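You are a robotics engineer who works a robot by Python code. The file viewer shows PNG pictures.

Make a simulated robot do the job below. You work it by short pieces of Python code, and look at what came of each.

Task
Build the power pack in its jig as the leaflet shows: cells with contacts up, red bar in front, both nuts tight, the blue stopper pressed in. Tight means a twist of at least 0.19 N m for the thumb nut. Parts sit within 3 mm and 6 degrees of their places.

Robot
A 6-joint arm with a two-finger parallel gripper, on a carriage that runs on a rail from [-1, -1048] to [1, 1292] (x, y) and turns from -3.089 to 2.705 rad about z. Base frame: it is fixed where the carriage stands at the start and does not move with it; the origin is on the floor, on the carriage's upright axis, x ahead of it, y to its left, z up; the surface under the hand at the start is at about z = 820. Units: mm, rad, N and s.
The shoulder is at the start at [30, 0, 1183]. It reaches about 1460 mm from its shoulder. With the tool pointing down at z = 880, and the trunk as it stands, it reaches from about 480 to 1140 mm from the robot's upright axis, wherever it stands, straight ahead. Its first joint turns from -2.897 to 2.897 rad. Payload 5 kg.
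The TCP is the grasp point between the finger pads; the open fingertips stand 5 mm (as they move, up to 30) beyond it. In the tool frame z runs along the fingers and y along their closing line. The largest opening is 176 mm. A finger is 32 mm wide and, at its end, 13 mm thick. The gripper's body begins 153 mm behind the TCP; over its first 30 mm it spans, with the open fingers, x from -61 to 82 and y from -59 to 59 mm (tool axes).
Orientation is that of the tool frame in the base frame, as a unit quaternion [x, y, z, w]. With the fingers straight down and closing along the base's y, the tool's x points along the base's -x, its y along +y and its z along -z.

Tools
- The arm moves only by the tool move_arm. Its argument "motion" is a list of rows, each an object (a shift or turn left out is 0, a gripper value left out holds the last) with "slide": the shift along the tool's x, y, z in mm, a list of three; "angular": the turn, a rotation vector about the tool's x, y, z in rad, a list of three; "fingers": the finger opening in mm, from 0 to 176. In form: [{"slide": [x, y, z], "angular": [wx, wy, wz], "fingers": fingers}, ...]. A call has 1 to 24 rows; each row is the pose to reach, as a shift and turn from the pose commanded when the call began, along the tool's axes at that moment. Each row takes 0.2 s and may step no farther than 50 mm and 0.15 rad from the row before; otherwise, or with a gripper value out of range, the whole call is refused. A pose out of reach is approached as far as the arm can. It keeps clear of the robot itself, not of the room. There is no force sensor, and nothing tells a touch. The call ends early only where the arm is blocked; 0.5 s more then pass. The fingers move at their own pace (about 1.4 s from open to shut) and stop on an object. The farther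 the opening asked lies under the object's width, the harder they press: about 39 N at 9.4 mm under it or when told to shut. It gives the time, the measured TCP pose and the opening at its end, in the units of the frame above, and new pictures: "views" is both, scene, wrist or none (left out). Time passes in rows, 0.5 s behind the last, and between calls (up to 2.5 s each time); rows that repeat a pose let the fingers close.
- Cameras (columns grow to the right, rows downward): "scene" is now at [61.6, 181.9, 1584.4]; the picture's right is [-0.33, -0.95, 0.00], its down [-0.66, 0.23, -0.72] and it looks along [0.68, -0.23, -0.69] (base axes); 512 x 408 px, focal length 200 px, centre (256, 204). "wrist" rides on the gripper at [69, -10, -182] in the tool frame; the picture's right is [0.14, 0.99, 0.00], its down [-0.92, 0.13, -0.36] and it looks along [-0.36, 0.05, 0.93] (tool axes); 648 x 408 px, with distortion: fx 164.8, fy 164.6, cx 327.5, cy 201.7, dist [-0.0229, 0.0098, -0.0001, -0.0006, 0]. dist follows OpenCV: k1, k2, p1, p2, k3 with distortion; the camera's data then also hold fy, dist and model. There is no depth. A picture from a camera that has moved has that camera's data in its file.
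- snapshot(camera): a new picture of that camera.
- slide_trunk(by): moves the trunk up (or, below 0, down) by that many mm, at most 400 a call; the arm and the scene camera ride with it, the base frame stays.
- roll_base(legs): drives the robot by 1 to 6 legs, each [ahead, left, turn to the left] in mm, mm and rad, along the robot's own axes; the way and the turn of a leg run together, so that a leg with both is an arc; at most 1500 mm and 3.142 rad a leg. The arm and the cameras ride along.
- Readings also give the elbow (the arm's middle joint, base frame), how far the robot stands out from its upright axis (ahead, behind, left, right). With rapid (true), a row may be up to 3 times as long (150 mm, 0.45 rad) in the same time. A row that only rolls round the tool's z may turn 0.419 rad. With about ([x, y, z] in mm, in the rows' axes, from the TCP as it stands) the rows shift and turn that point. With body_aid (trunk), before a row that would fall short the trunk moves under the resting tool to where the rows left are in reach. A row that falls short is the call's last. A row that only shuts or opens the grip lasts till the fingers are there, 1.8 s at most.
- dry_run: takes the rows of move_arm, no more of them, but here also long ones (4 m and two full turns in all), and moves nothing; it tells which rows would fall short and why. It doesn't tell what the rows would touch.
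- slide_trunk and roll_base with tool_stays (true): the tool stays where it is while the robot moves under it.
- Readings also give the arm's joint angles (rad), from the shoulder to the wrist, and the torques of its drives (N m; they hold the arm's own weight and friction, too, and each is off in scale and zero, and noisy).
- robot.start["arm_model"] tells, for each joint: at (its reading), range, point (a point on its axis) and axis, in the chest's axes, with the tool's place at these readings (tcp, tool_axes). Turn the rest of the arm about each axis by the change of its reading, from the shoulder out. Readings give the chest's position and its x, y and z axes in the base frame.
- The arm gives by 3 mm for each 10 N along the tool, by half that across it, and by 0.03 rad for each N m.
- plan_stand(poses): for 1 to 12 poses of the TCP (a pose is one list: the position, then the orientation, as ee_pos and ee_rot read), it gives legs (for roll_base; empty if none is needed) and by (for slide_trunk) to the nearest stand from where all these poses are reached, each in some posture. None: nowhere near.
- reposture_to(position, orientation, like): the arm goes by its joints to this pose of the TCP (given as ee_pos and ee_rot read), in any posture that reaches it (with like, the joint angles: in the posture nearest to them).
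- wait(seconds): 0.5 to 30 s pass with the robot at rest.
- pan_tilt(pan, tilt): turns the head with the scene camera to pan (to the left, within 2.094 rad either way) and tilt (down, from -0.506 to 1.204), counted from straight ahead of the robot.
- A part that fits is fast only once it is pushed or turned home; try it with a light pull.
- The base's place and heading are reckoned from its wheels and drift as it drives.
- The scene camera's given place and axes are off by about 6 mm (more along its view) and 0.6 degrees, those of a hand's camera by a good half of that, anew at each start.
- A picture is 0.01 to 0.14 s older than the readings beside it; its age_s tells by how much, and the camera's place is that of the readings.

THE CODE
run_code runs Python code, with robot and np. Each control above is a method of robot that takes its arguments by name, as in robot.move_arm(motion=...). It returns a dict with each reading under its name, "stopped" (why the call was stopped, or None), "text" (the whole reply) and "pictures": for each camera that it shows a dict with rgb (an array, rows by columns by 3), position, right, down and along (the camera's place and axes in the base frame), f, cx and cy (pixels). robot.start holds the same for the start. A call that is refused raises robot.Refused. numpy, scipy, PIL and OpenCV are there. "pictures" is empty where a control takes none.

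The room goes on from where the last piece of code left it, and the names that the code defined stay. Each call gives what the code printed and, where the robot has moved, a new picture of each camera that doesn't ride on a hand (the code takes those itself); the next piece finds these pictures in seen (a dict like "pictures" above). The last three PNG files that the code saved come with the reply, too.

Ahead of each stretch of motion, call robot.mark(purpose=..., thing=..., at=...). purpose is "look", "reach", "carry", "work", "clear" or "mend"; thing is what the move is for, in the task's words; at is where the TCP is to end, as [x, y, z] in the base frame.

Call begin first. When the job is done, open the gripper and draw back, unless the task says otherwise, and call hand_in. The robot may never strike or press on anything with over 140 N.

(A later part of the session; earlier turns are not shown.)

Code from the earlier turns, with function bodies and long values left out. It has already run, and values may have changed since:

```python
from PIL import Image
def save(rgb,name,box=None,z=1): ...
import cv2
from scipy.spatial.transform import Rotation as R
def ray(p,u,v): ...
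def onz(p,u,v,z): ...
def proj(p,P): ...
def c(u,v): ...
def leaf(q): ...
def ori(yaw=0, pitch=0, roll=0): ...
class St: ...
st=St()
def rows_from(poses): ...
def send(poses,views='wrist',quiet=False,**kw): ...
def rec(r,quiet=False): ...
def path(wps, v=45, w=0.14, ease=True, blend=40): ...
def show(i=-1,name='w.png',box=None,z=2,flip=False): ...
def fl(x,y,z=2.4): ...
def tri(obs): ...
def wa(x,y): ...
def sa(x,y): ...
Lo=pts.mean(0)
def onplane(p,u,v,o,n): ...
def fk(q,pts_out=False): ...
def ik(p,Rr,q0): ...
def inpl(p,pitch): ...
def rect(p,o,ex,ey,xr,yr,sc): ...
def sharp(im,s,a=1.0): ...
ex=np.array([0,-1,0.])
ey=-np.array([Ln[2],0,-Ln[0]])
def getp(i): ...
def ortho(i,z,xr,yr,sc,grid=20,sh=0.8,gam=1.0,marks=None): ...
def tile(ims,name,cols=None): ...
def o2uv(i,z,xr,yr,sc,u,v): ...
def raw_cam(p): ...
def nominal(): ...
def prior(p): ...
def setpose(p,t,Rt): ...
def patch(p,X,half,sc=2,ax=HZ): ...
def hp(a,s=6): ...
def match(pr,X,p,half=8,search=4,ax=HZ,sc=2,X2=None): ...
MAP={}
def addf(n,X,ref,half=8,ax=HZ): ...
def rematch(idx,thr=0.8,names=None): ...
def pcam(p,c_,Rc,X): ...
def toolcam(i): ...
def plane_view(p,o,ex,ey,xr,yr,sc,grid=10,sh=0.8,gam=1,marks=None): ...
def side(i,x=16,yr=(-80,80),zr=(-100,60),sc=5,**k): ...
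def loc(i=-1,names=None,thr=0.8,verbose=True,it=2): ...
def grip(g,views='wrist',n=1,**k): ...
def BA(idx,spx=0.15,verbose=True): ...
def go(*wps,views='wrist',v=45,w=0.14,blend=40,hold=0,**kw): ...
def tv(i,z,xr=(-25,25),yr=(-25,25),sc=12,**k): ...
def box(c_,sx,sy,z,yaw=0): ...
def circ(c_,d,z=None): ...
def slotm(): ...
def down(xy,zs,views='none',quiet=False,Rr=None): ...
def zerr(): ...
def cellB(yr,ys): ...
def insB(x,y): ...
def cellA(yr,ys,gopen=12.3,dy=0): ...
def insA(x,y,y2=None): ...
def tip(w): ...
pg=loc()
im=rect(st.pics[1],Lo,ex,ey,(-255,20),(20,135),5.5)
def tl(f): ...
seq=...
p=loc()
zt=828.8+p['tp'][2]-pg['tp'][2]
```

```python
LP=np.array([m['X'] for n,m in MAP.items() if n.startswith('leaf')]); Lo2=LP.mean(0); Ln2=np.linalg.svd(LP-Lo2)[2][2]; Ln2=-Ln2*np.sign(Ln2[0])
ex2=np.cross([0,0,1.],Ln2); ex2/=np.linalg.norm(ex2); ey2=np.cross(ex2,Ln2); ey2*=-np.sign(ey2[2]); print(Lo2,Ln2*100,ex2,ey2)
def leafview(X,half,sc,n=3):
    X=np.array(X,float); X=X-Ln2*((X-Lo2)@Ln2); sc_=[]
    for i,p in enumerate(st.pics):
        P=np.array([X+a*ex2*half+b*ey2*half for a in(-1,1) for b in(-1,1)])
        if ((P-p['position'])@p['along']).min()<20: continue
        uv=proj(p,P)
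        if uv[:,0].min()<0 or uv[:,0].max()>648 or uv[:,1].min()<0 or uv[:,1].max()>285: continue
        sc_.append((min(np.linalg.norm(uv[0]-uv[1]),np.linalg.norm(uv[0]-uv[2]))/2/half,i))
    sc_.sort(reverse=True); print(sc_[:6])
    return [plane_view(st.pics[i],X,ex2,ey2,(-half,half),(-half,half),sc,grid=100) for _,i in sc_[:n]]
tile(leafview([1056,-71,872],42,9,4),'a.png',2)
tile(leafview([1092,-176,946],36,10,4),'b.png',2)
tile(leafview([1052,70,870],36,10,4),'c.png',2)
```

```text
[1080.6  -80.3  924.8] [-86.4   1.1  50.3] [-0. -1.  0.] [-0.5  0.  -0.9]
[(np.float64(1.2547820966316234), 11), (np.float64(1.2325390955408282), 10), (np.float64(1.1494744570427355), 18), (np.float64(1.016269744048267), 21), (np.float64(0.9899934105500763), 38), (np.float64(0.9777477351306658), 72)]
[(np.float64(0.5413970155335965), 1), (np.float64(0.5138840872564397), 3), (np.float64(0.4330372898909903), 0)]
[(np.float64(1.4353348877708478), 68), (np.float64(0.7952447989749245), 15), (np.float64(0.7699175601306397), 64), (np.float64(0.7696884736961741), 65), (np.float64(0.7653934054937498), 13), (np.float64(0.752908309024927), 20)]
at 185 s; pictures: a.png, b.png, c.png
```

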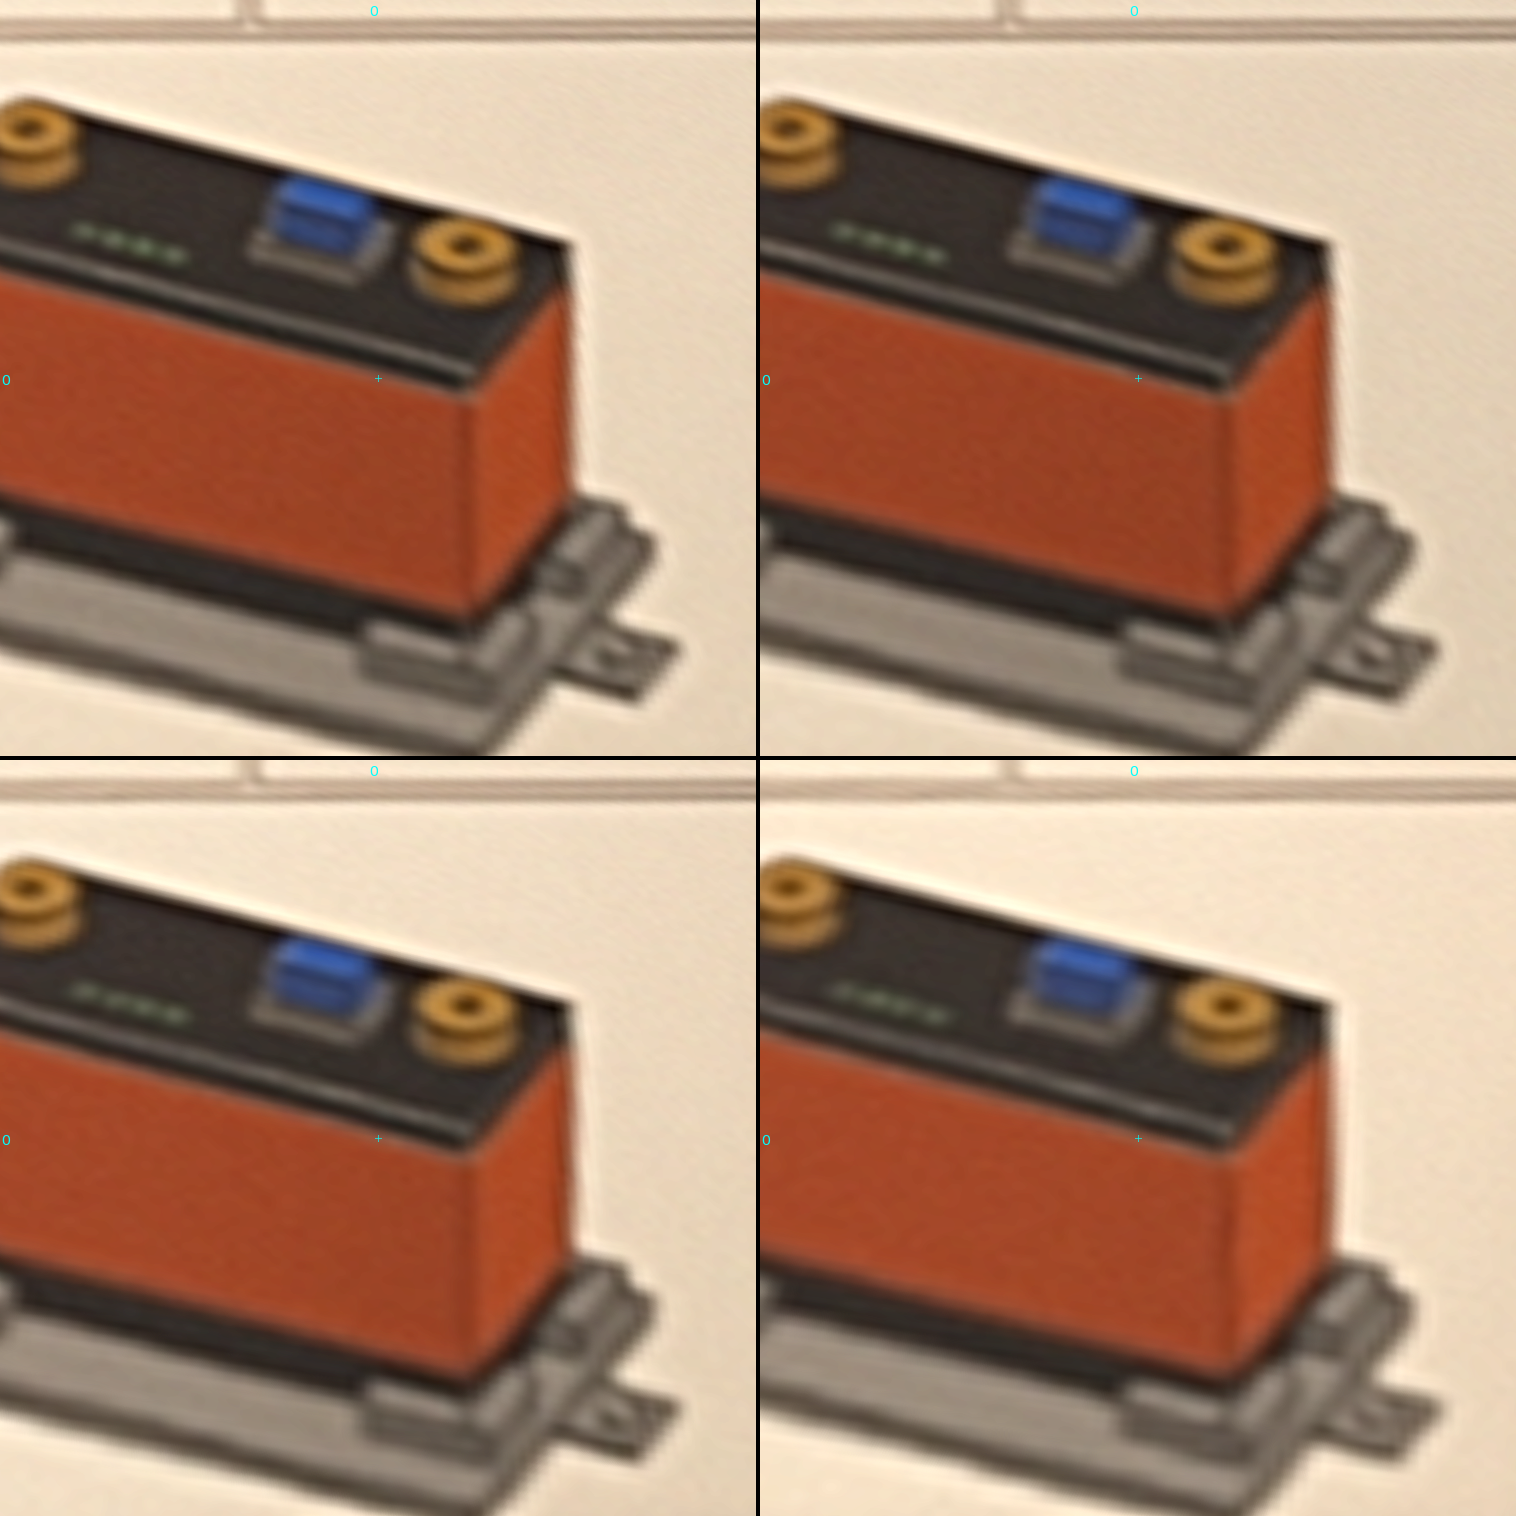

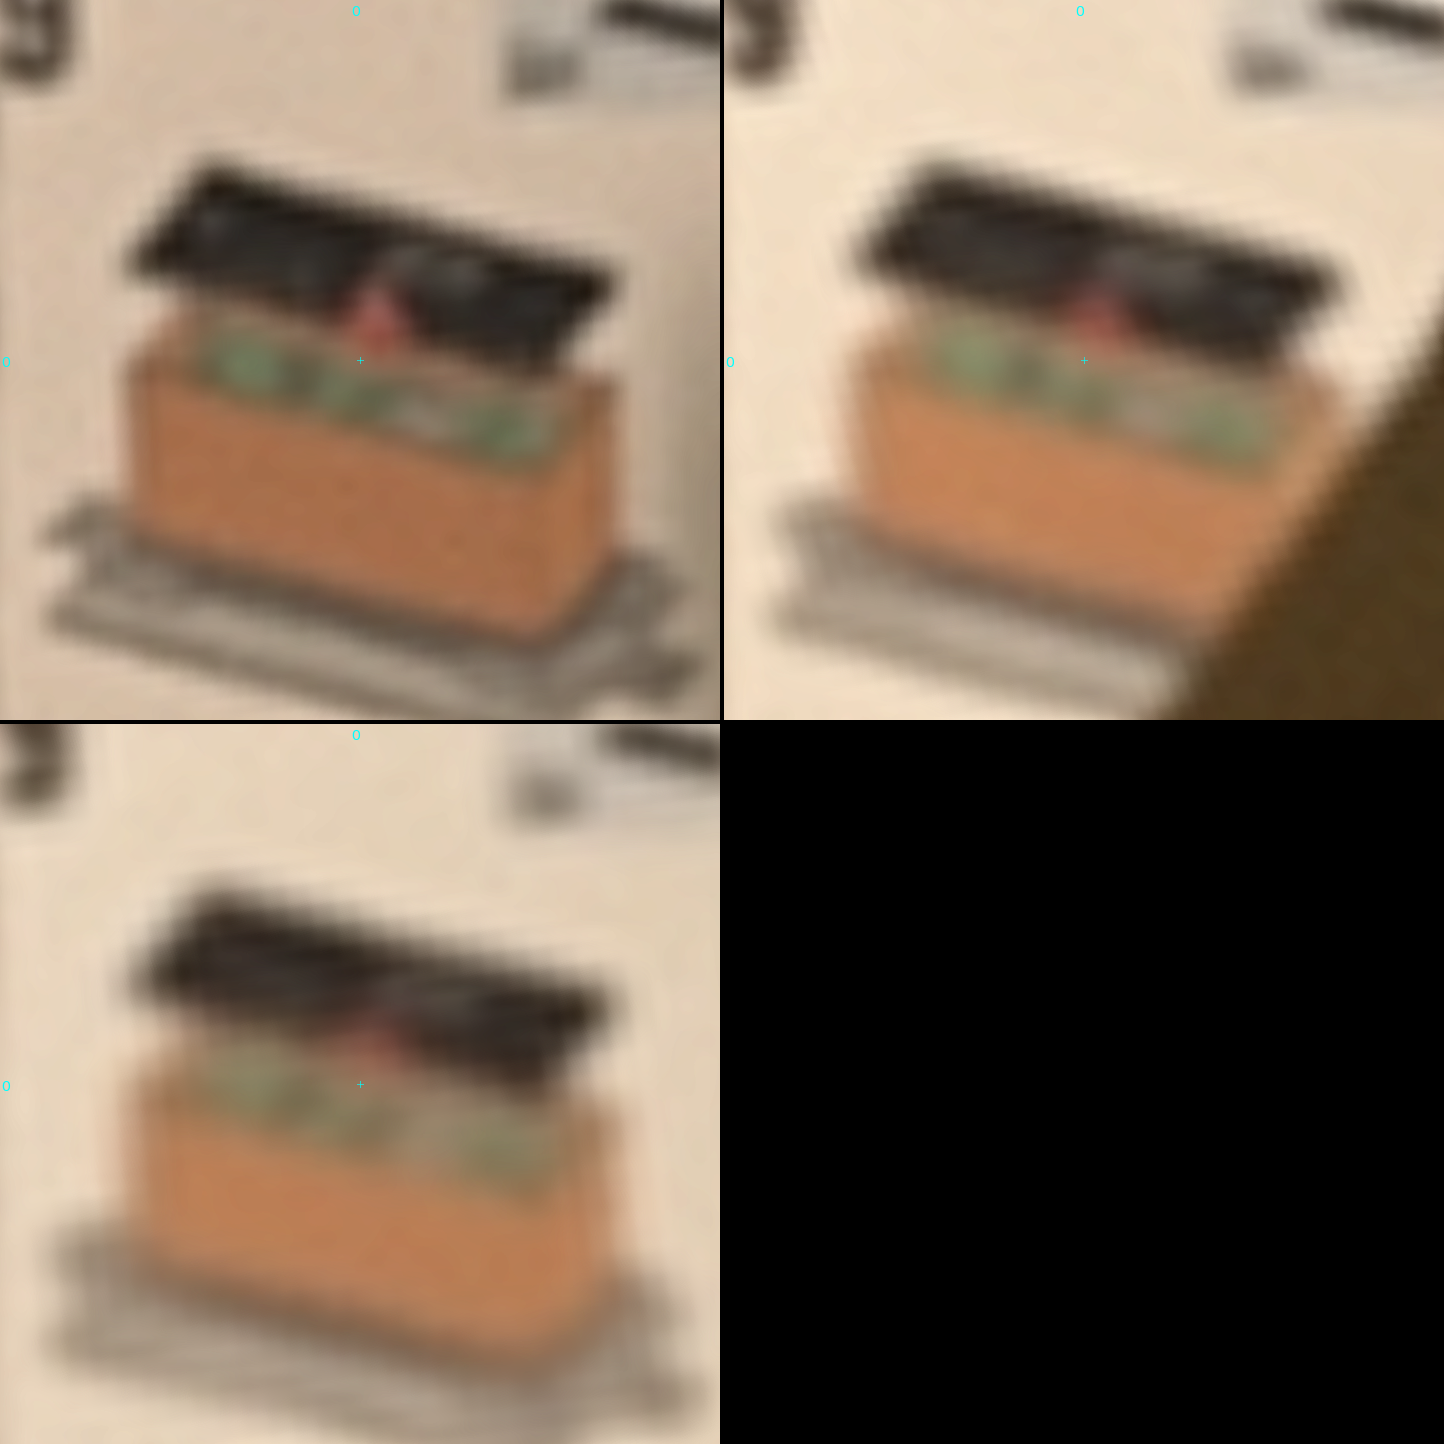

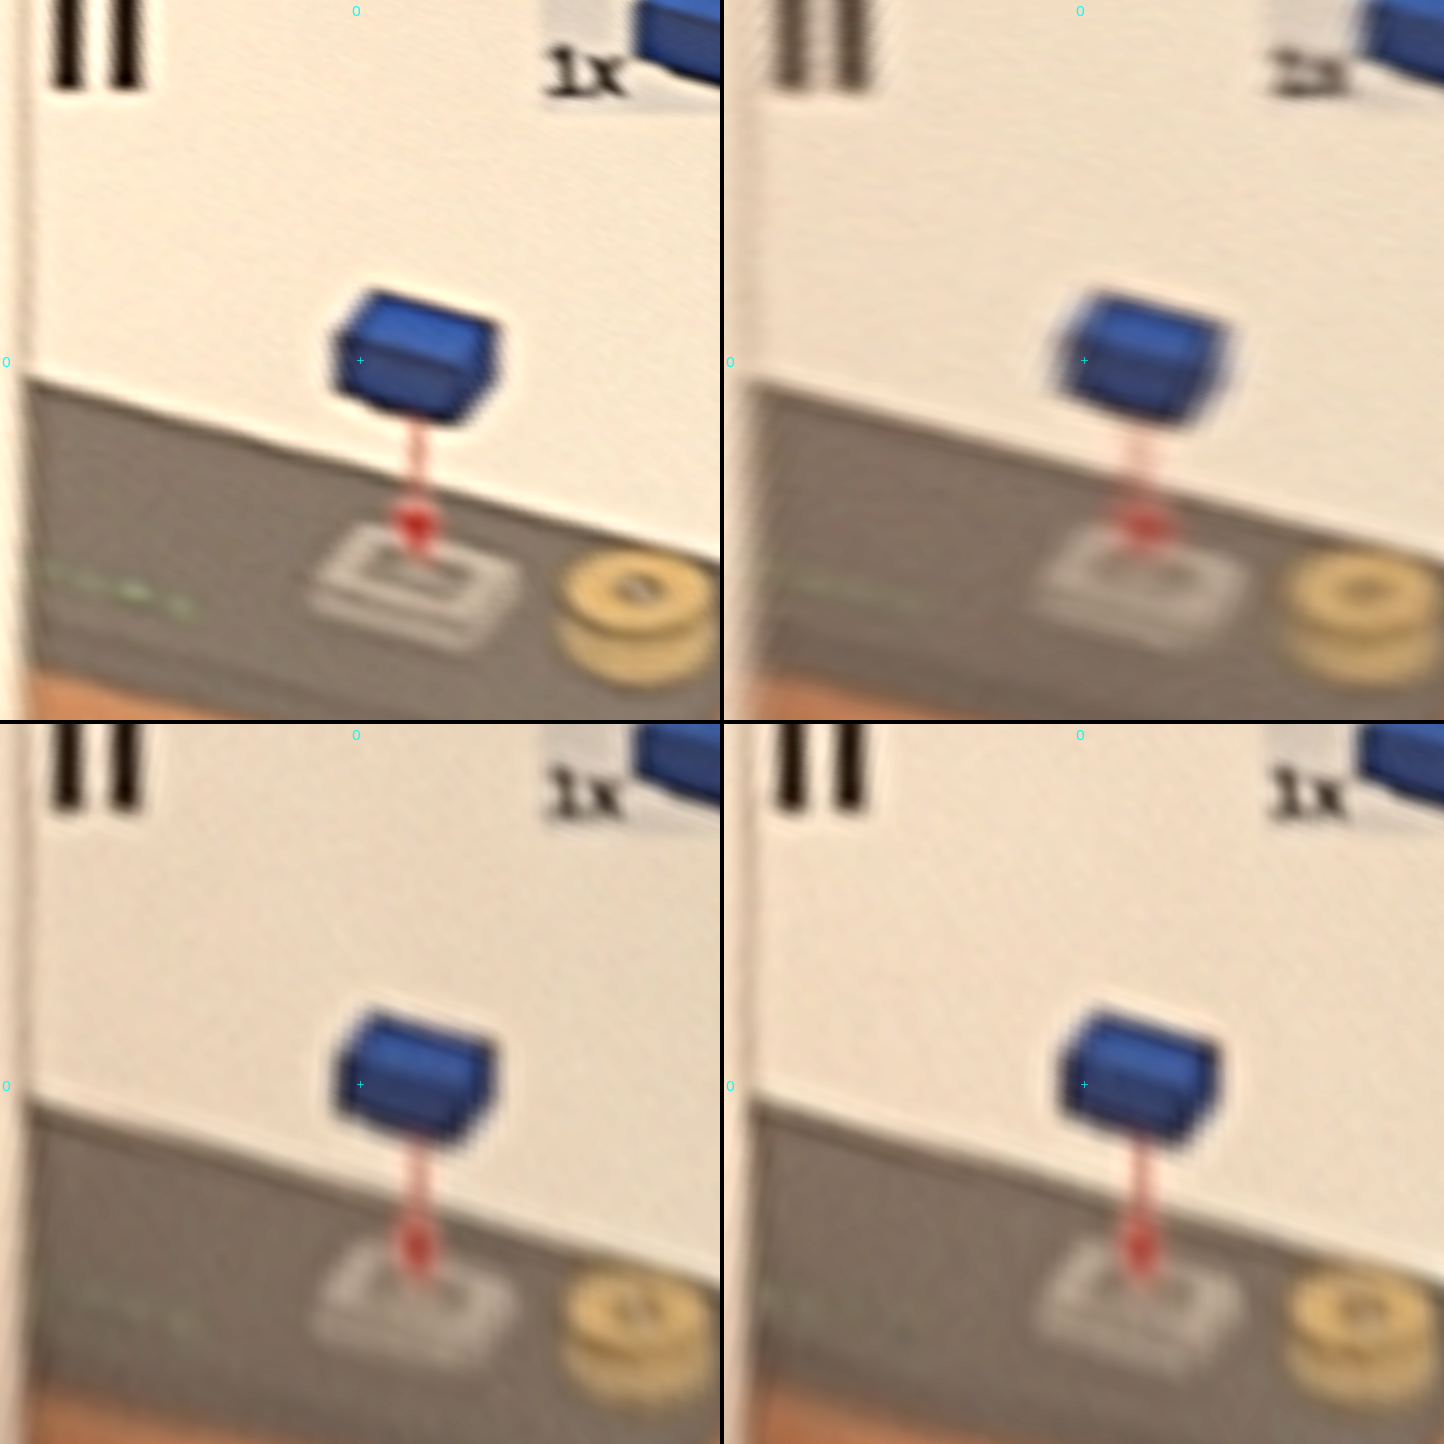

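```python
robot.mark(purpose='carry',thing='lid',at=[718.5,-63.5,946])
send([(np.array(q),ori(89.8),None) for q in [(718.6,-64.2,945),(718.0,-63.2,946.2),(718.0,-63.2,945.5)]],'none')
robot.mark(purpose='clear',thing='lid',at=[718,-63,985])
grip(72,views='none',quiet=True)
robot.mark(purpose='reach',thing='thumb nut',at=[700.8,-228.7,857])
go(([718,-63.2,985],None,None),([708,-190,975],ori(118),38),([700.6,-228.7,900],ori(145),None),blend=18,v=45,hold=1)
p=loc(); print(st.r['joint angles'])
show(-1,'a.png',(180,60,480,290),4,True)
tile([ortho(-1,833.5,(675,725),(-255,-200),12,grid=5),plane_view(st.pics[-1],[718.5,-139,0],[-1,0,0],[0,0,-1],(-45,45),(-945,-830),7)],'b.png')
```

```text
t=185.7 cmd=[718.  -63.2 945.5] err=[-0.8 -0.6  0.7] rerr(mrad)=[1.4 1.4 0.7] w=59.8 pic=None tq=[-8.58, -50.05, 2.06, -10.97, 1.33, 0.14, 0.56]
t=189.0 cmd=[ 700.6 -228.7  900. ] err=[0.4 0.6 0.2] rerr(mrad)=[-0.6 -1.9  3.4] w=38.0 pic=76 tq=[-8.98, -52.39, 1.25, -10.27, 1.42, 0.19, 0.38]
pic 76: n=10 med=0.33 tcp=[ 701.2 -227.5  900.5] vs cmd [0.6 1.2 0.5] rot [-1.3 -2.8  2.4] vs read [0.3 0.3 0. ] w=38.0
[0.328, 0.726, 0.0, 1.974, -0.002, 0.438, -2.859]
at 189 s; pictures: scene, a.png, b.png
```

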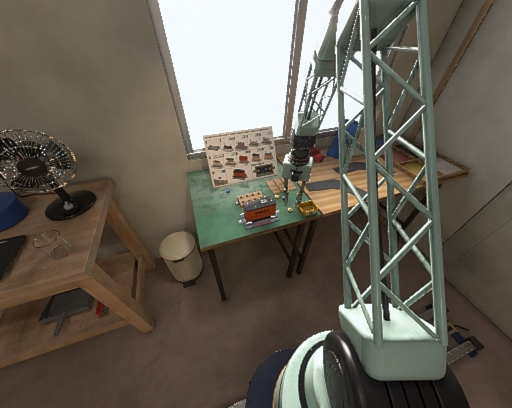

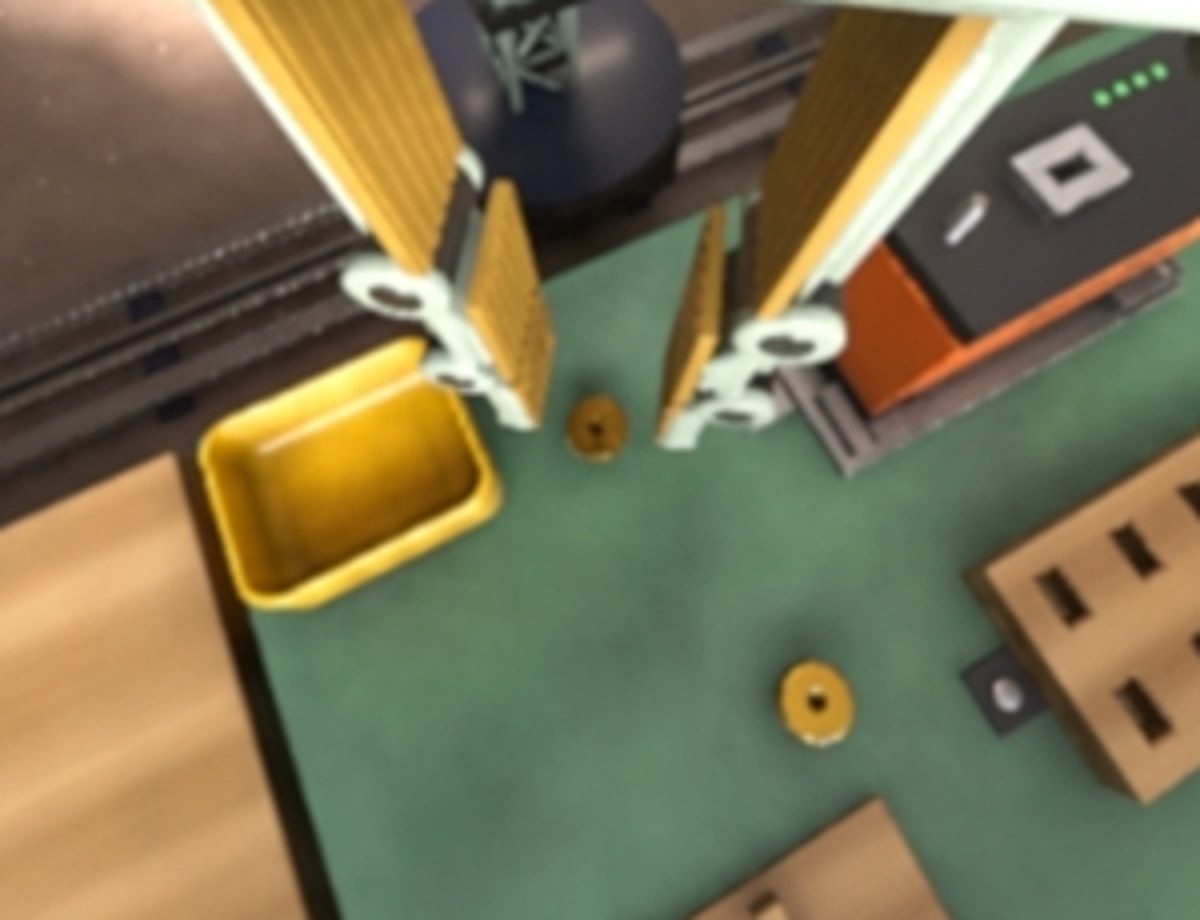

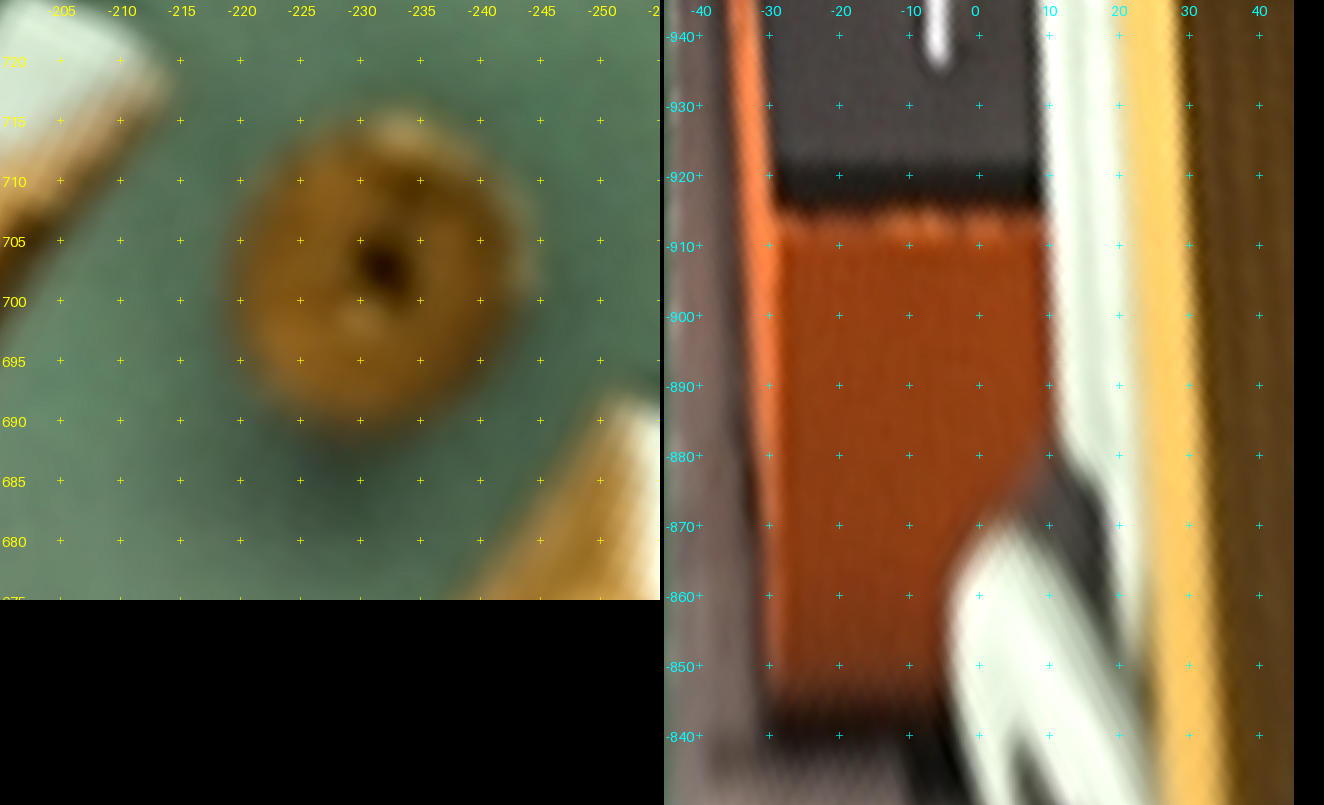

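```python
X=np.array([1056,-66,872.]); X=X-Ln2*((X-Lo2)@Ln2); SC=13
def lv(i): return rect(st.pics[i],X,ex2,ey2,(-62,56),(-38,55),SC).astype(np.float32)
ref=lv(11); acc=[]
g=lambda a: cv2.cvtColor(a,cv2.COLOR_RGB2GRAY)
for i in (11,10,18,21,9):
    a=lv(i); M=np.eye(3,dtype=np.float32); m=((g(a)>5)&(g(ref)>5)).astype(np.uint8); m=cv2.erode(m,np.ones((25,25)))
    try:
        cc,M=cv2.findTransformECC(g(ref),g(a),M,cv2.MOTION_HOMOGRAPHY,(3,60,1e-6),m,5); print(i,cc)
        if cc>.9: acc.append(cv2.warpPerspective(a,M,a.shape[1::-1],flags=cv2.INTER_CUBIC|cv2.WARP_INVERSE_MAP))
    except Exception as e: print(i,'fail')
DR=np.mean(acc[:3],0); Image.fromarray(sharp(np.clip(DR,0,255).astype(np.uint8),9,.8)).save('a.png')
```

```text
11 1.0000000095725734
10 0.999347528934594
18 0.9991147935715156
21 0.9983182168476875
9 0.9976264427923335
at 189 s; pictures: a.png
```

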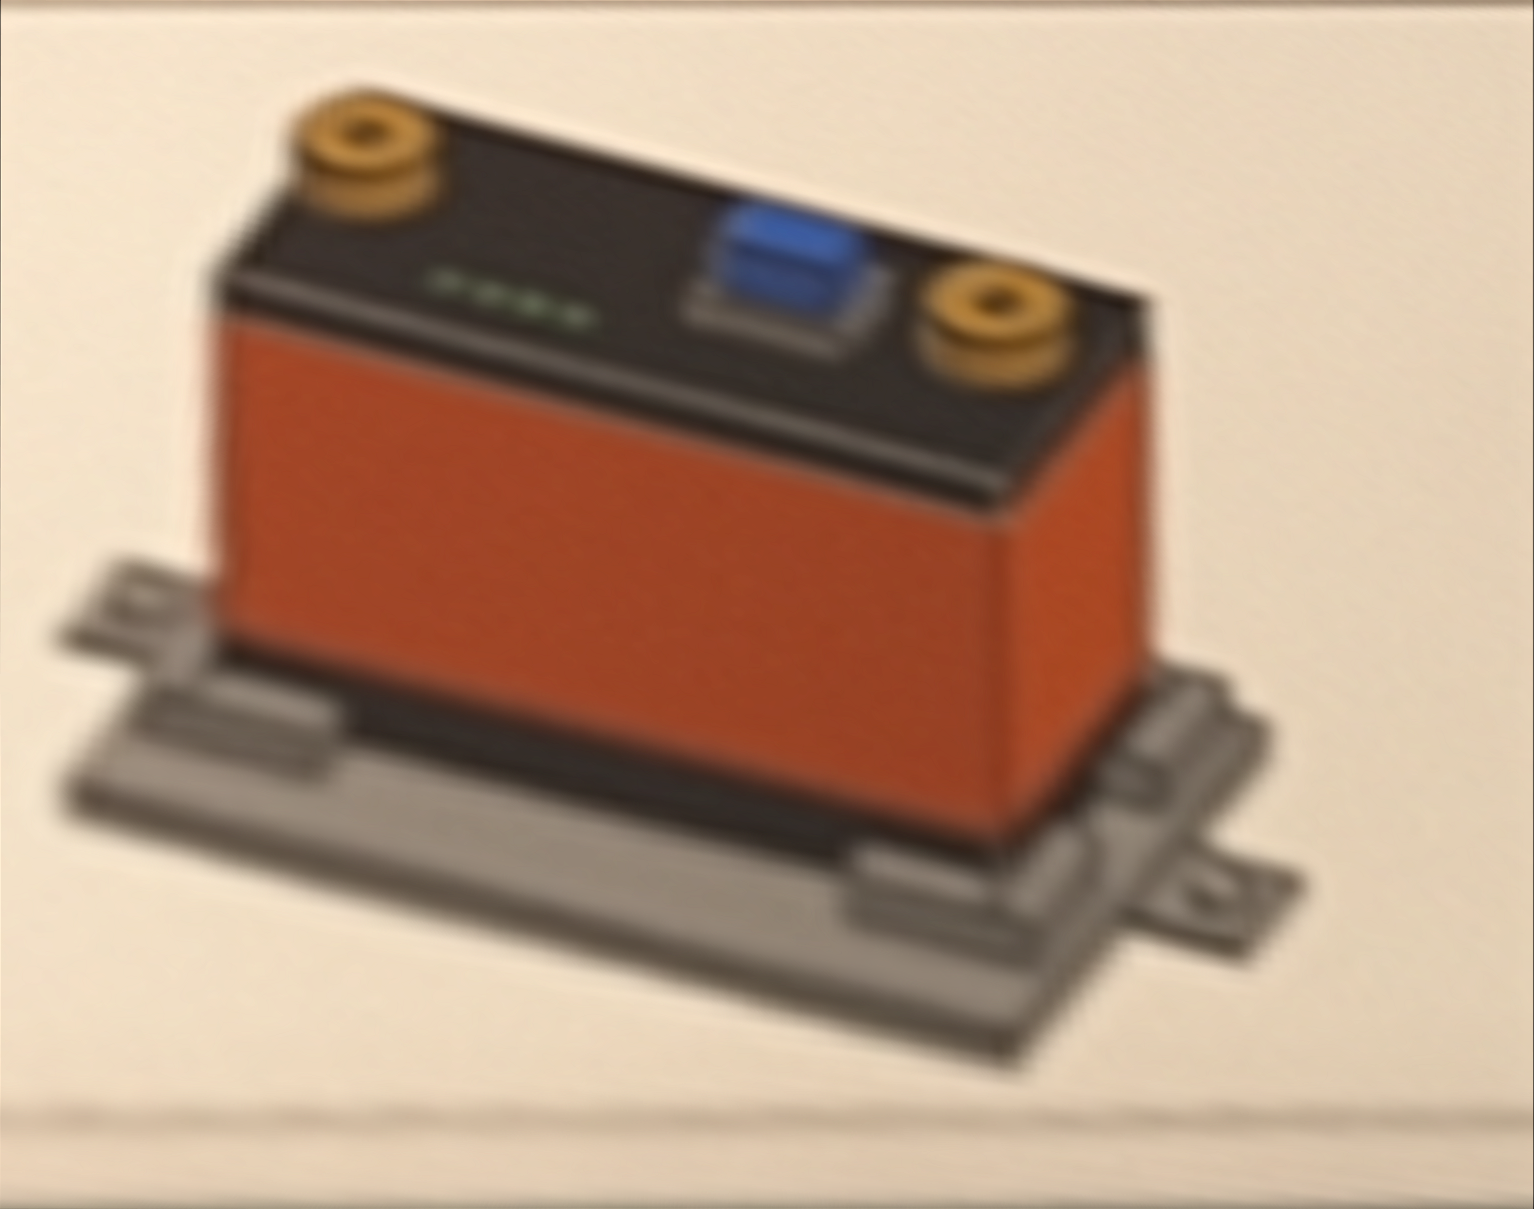

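```python
go(([700.6,-231.0,856],None,None),v=22,views='none',hold=1)
grip(17,quiet=True); print('held',st.r['width']); pg=loc()
MAP['nut2']['until']=len(st.pics)-1
robot.mark(purpose='carry',thing='thumb nut',at=[718.4,-124,957])
go(([700.6,-231,930],None,None),([708,-195,988],ori(149),None),([718.2,-124.2,988],ori(157),None),([718.2,-124.2,977],None,None),blend=20,v=40,hold=2)
p=loc(); zt=833.7+p['tp'][2]-pg['tp'][2]; print(zt,st.r['joint angles'])
tile([ortho(-1,zt,(690,750),(-155,-95),11,grid=5,marks=[circ([718.5,-124.1,zt],24),circ([718.5,-124.1,zt],7)]),ortho(-1,920.4,(680,757),(-150,20),6,grid=10,gam=.7,marks=[box([718.5,-64],60,150,920.4),[[718.5,-124.1,920.4],[718.5,-124.1,936.5]],[[718.5,-4.1,920.4],[718.5,-4.1,936.5]]]),tv(-2,22.3,sc=12),tv(-1,22.3,sc=12)],'a.png',2)
```

```text
t=190.3 cmd=[ 700.6 -231.   856. ] err=[-0.5 -1.2 -2.3] rerr(mrad)=[-2.5 -1.3 -0.4] w=38.0 pic=None tq=[-9.66, -56.09, 2.51, -9.03, 1.19, 0.19, 0.75]
held 24.8
pic 77: n=10 med=0.33 tcp=[ 700.8 -231.   854.9] vs cmd [ 0.2 -0.  -1.1] rot [-1.7 -1.5  0.1] vs read [0.6 0.4 0.1] w=24.8
t=193.3 cmd=[ 718.2 -124.2  977. ] err=[-0.4  1.8 -0.6] rerr(mrad)=[-0.4 -2.   0.8] w=24.8 pic=78 tq=[-9.72, -50.02, 2.04, -12.0, 1.26, 0.12, 0.62]
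pic 78: n=13 med=0.26 tcp=[ 717.7 -122.4  976.6] vs cmd [-0.5  1.8 -0.4] rot [-1.   0.6  0.3] vs read [-0.4  0.   0.2] w=24.8
955.4510761883013 [0.176, 0.618, 0.0, 1.972, -0.003, 0.552, -2.915]
at 193 s; pictures: scene
```

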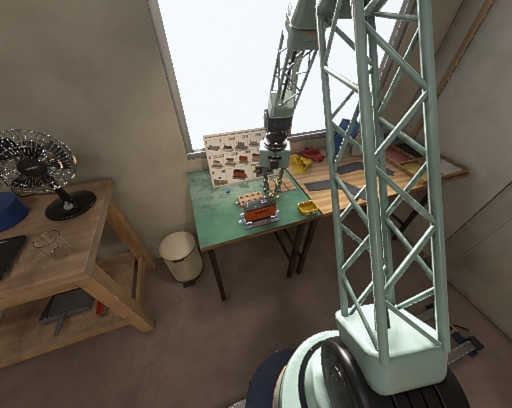

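View /workdir/runs/start0/a.png

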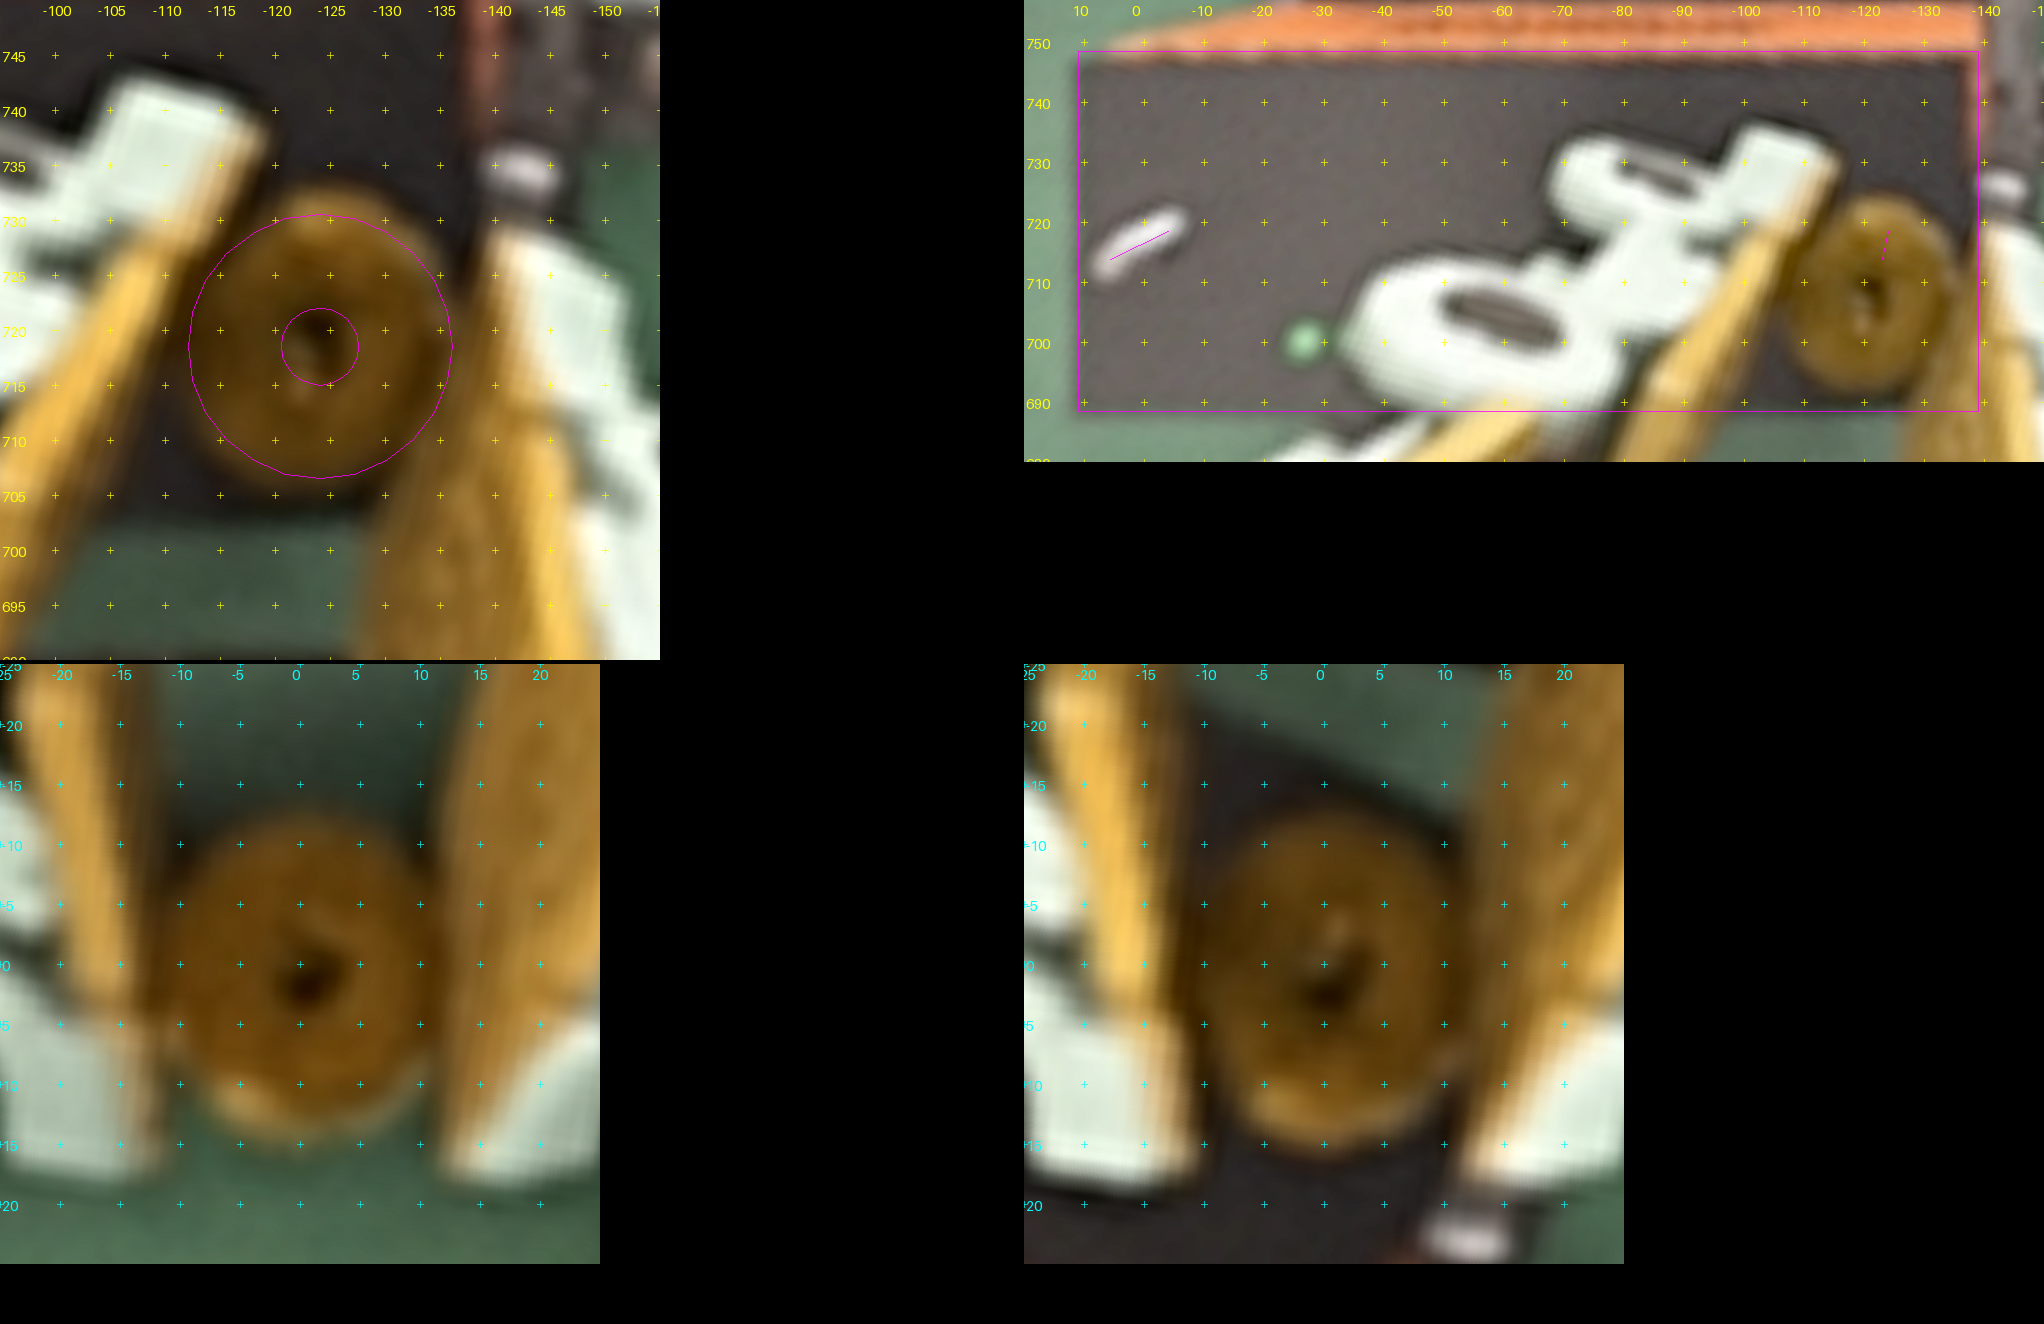

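```python
import inspect
robot.mark(purpose='carry',thing='thumb nut',at=[718.5,-124.1,957])
r=send([(np.array([718.7,-124.9,975.0]),st.R,None),(np.array([718.8,-125.0,973.5]),st.R,None)],views='wrist')
p=loc()
print(r['text'])
```

```text
t=193.9 cmd=[ 718.8 -125.   973.5] err=[-0.9  0.2 -0.3] rerr(mrad)=[-0.  -0.   0.8] w=24.8 pic=79 tq=[-8.85, -50.22, 1.17, -12.11, 1.18, 0.24, 0.53]
pic 79: n=13 med=0.16 tcp=[ 718.5 -123.9  973.4] vs cmd [-0.3  1.1 -0.1] rot [0.2 1.3 0.5] vs read [-0.3  0.1  0.3] w=24.8
clock: 193.9
ee_pos: [717.9, -124.8, 973.2]
ee_rot: [0.98, -0.199, 0.0, 0.0]
width: 24.8
joint angles: [0.178, 0.623, 0.0, 1.969, -0.002, 0.55, -2.916]
joint torques: [-8.85, -50.22, 1.17, -12.11, 1.18, 0.24, 0.53]
elbow: [440.0, -71.1, 1683.8]
joints allow a turn about the tool's z of: [5.934, 0.0]
trunk travel left (down, up): [-150.0, 200.0]
robot x, y, heading: [2.0, -1.3, 0.002]
stands out: [805.0, 247.0, 1522.0, 1278.0]
chest position: [-1.0, -0.6, 1183.1]
chest axes: [[1.0, 0.0, 0.0], [0.0, 1.0, 0.0001], [0.0, -0.0001, 1.0]]
head pan, tilt: [-0.332, 0.768]
at 194 s; pictures: scene
```

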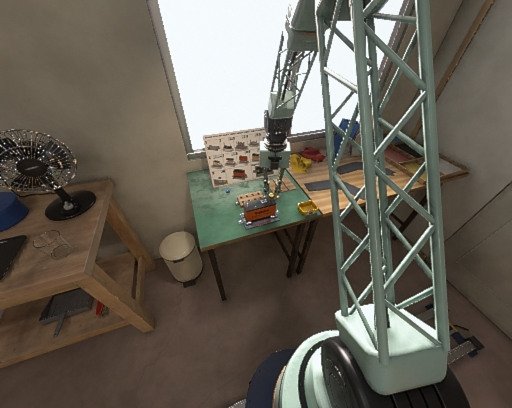

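```python
r=down((718.8,-125.0),[971.5,969.5,967.5],views='wrist')
p=loc()
tile([tv(-1,21.2), ortho(-1,952,(690,750),(-155,-95),10,grid=5)],'a.png')
```

```text
t=194.7 cmd=[ 718.8 -125.   967.5] err=[ 0.8  0.9 -0.7] rerr(mrad)=[-0.8  6.3  0.8] w=24.8 pic=80 tq=[-8.2, -51.91, 1.71, -13.25, 1.18, -0.34, 0.53]
pic 80: n=14 med=0.23 tcp=[ 719.2 -123.7  967.7] vs cmd [0.4 1.3 0.2] rot [0.3 5.7 0.7] vs read [0.1 0.7 0.2] w=24.8
at 195 s; pictures: scene, a.png
```

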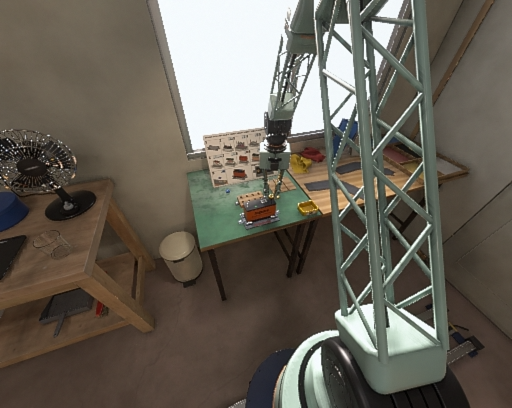

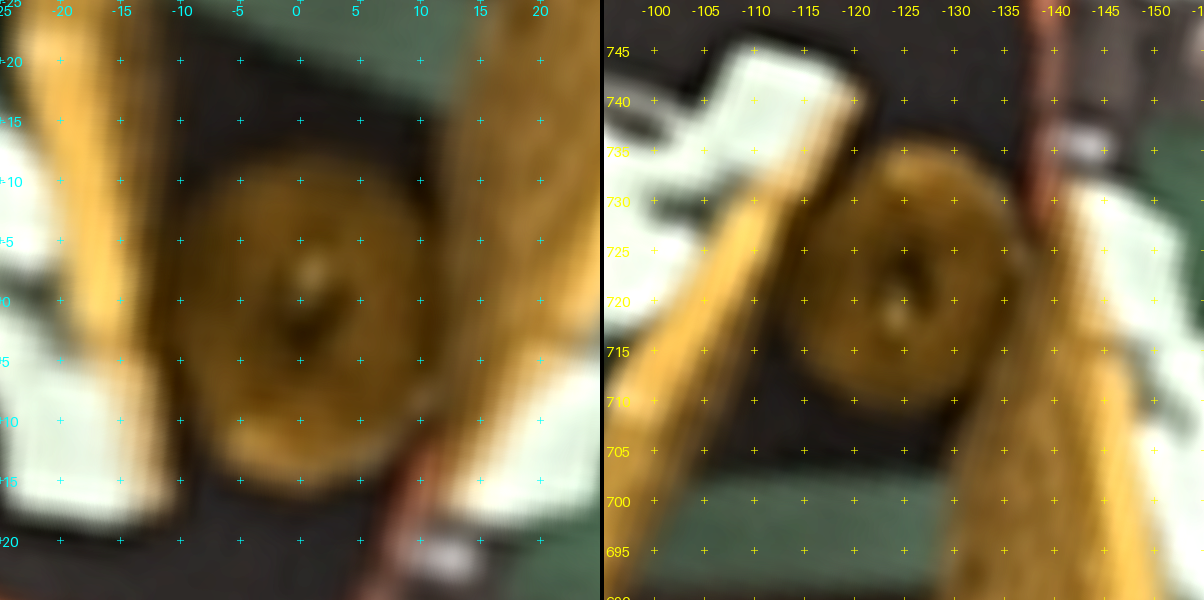

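```python
r=down((718.3,-125.0),[965.5,963.5,961.5],views='wrist')
p=loc()
tile([tv(-1,21.2), ortho(-1,p['tp'][2]-21.2,(690,750),(-155,-95),10,grid=5)],'a.png')
```

```text
t=195.7 cmd=[ 718.3 -125.   961.5] err=[-0.9 -0.7  0.7] rerr(mrad)=[-2.4 -1.6 -1.2] w=24.8 pic=81 tq=[-9.2, -51.72, 2.74, -12.62, 1.06, -0.13, 0.65]
pic 81: n=14 med=0.29 tcp=[ 718.5 -123.6  962.1] vs cmd [0.2 1.4 0.6] rot [-0.4 -0.3 -0.2] vs read [ 0.1  1.3 -0.1] w=24.8
at 196 s; pictures: scene, a.png
```

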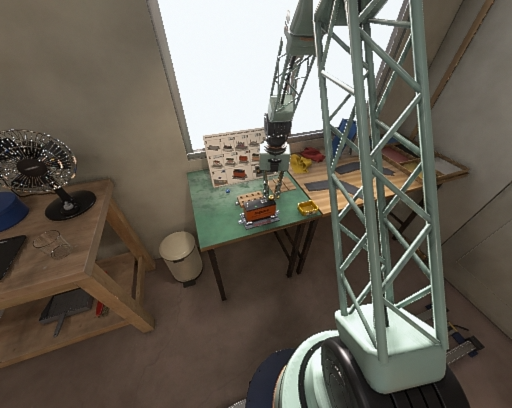

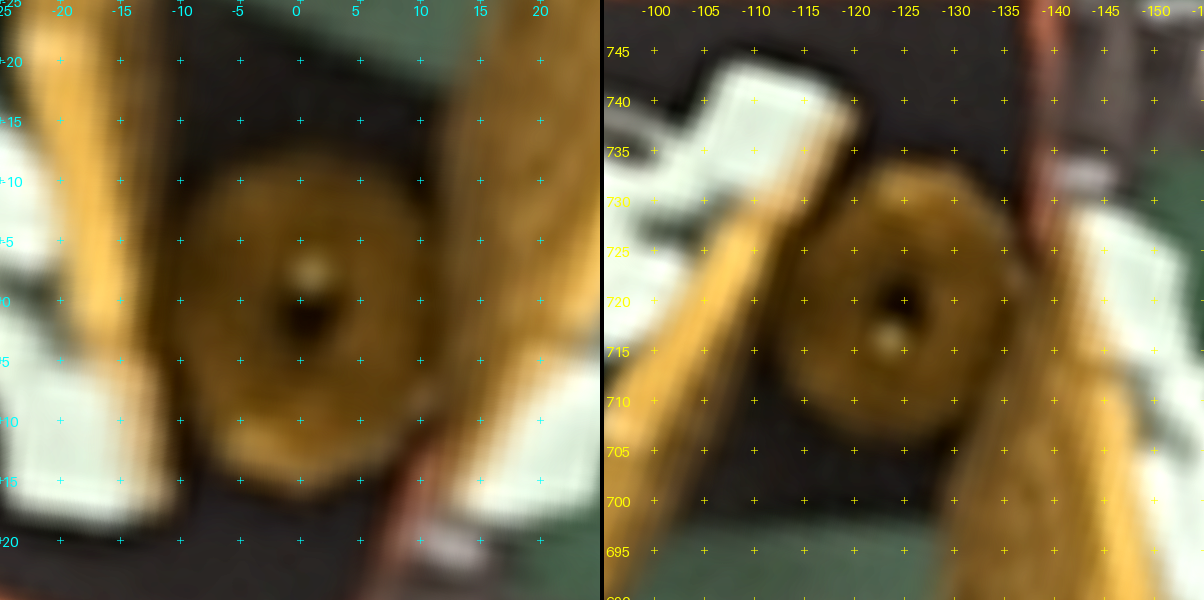

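```python
r=down((718.3,-125.2),[960.2,959.0],views='wrist')
p=loc()
tile([tv(-1,21.2), ortho(-1,p['tp'][2]-21.2,(690,750),(-155,-95),10,grid=5)],'a.png')
```

```text
t=196.2 cmd=[ 718.3 -125.2  959. ] err=[-0.4  1.5  0.7] rerr(mrad)=[-0.4 -2.   0.8] w=24.8 pic=82 tq=[-7.21, -49.72, 2.07, -11.55, 0.45, -0.19, 0.86]
pic 82: n=12 med=0.20 tcp=[ 718.3 -123.6  960.2] vs cmd [-0.   1.6  1.2] rot [ 1.4 -0.6  0.5] vs read [-0.6  0.4  0.2] w=24.8
at 196 s; pictures: scene, a.png
```

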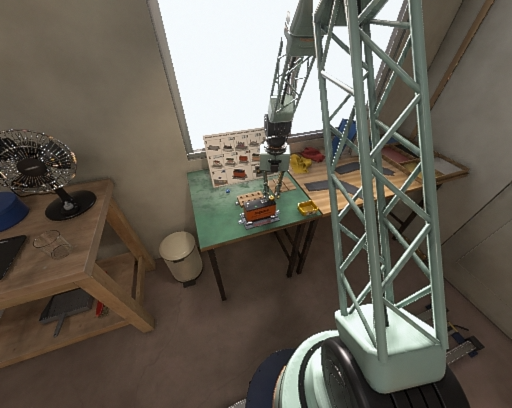

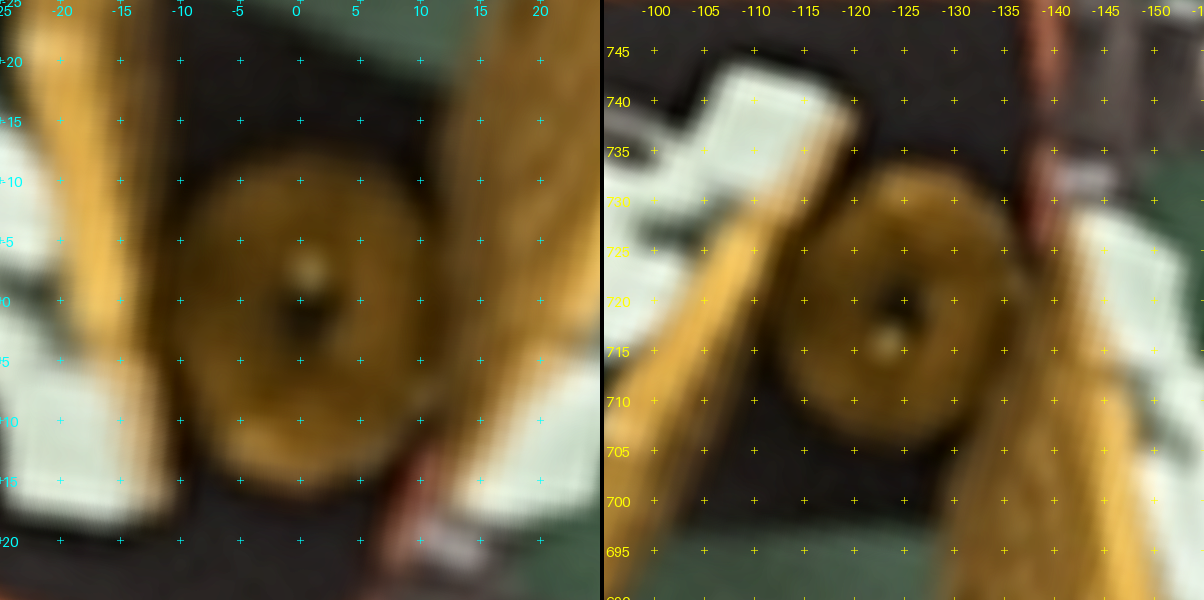

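```python
robot.mark(purpose='work',thing='thumb nut',at=[718.5,-124.0,957])
st.yaw=157.0
def turn(dyaw,p=None,step=0.3,views='wrist',g=None,quiet=False):
    # dyaw in degrees (negative = clockwise from above); first row carries the small shift
    p=st.p.copy() if p is None else np.array(p,float)
    tot=abs(np.radians(dyaw)); s=np.sign(dyaw)
    if tot<=0.14: a=[tot]
    else:
        first=0.12; last=min(0.12,(tot-first)/2); mid=tot-first-last; n=max(1,int(np.ceil(mid/step)))
        a=list(np.cumsum([first]+[mid/n]*n+[last]))
    poses=[(p,ori(st.yaw+s*np.degrees(x)),g) for x in a]
    r=send(poses,views,quiet); st.yaw+=dyaw
    return r
r=turn(-170,p=(718.4,-124.3,958.2))
p=loc()
print(r['joint angles'] if 'joint angles' in r else r.keys())
tile([tv(-1,21.2), ortho(-1,p['tp'][2]-21.2,(690,750),(-155,-95),10,grid=5)],'a.png')
```

```text
t=199.0 cmd=[ 718.4 -124.3  958.2] err=[0.1 0.7 1.5] rerr(mrad)=[-6.4 -3.3 -3.7] w=24.8 pic=83 tq=[-10.48, -47.85, 1.98, -11.09, 1.58, 0.3, 0.68]
pic 83: n=12 med=0.14 tcp=[ 717.6 -124.1  959.5] vs cmd [-0.8  0.2  1.3] rot [-5.2 -3.4 -4.4] vs read [-0.6 -0.4 -0.2] w=24.8
[0.178, 0.641, 0.0, 1.977, -0.005, 0.52, 0.058]
at 199 s; pictures: scene, a.png
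```

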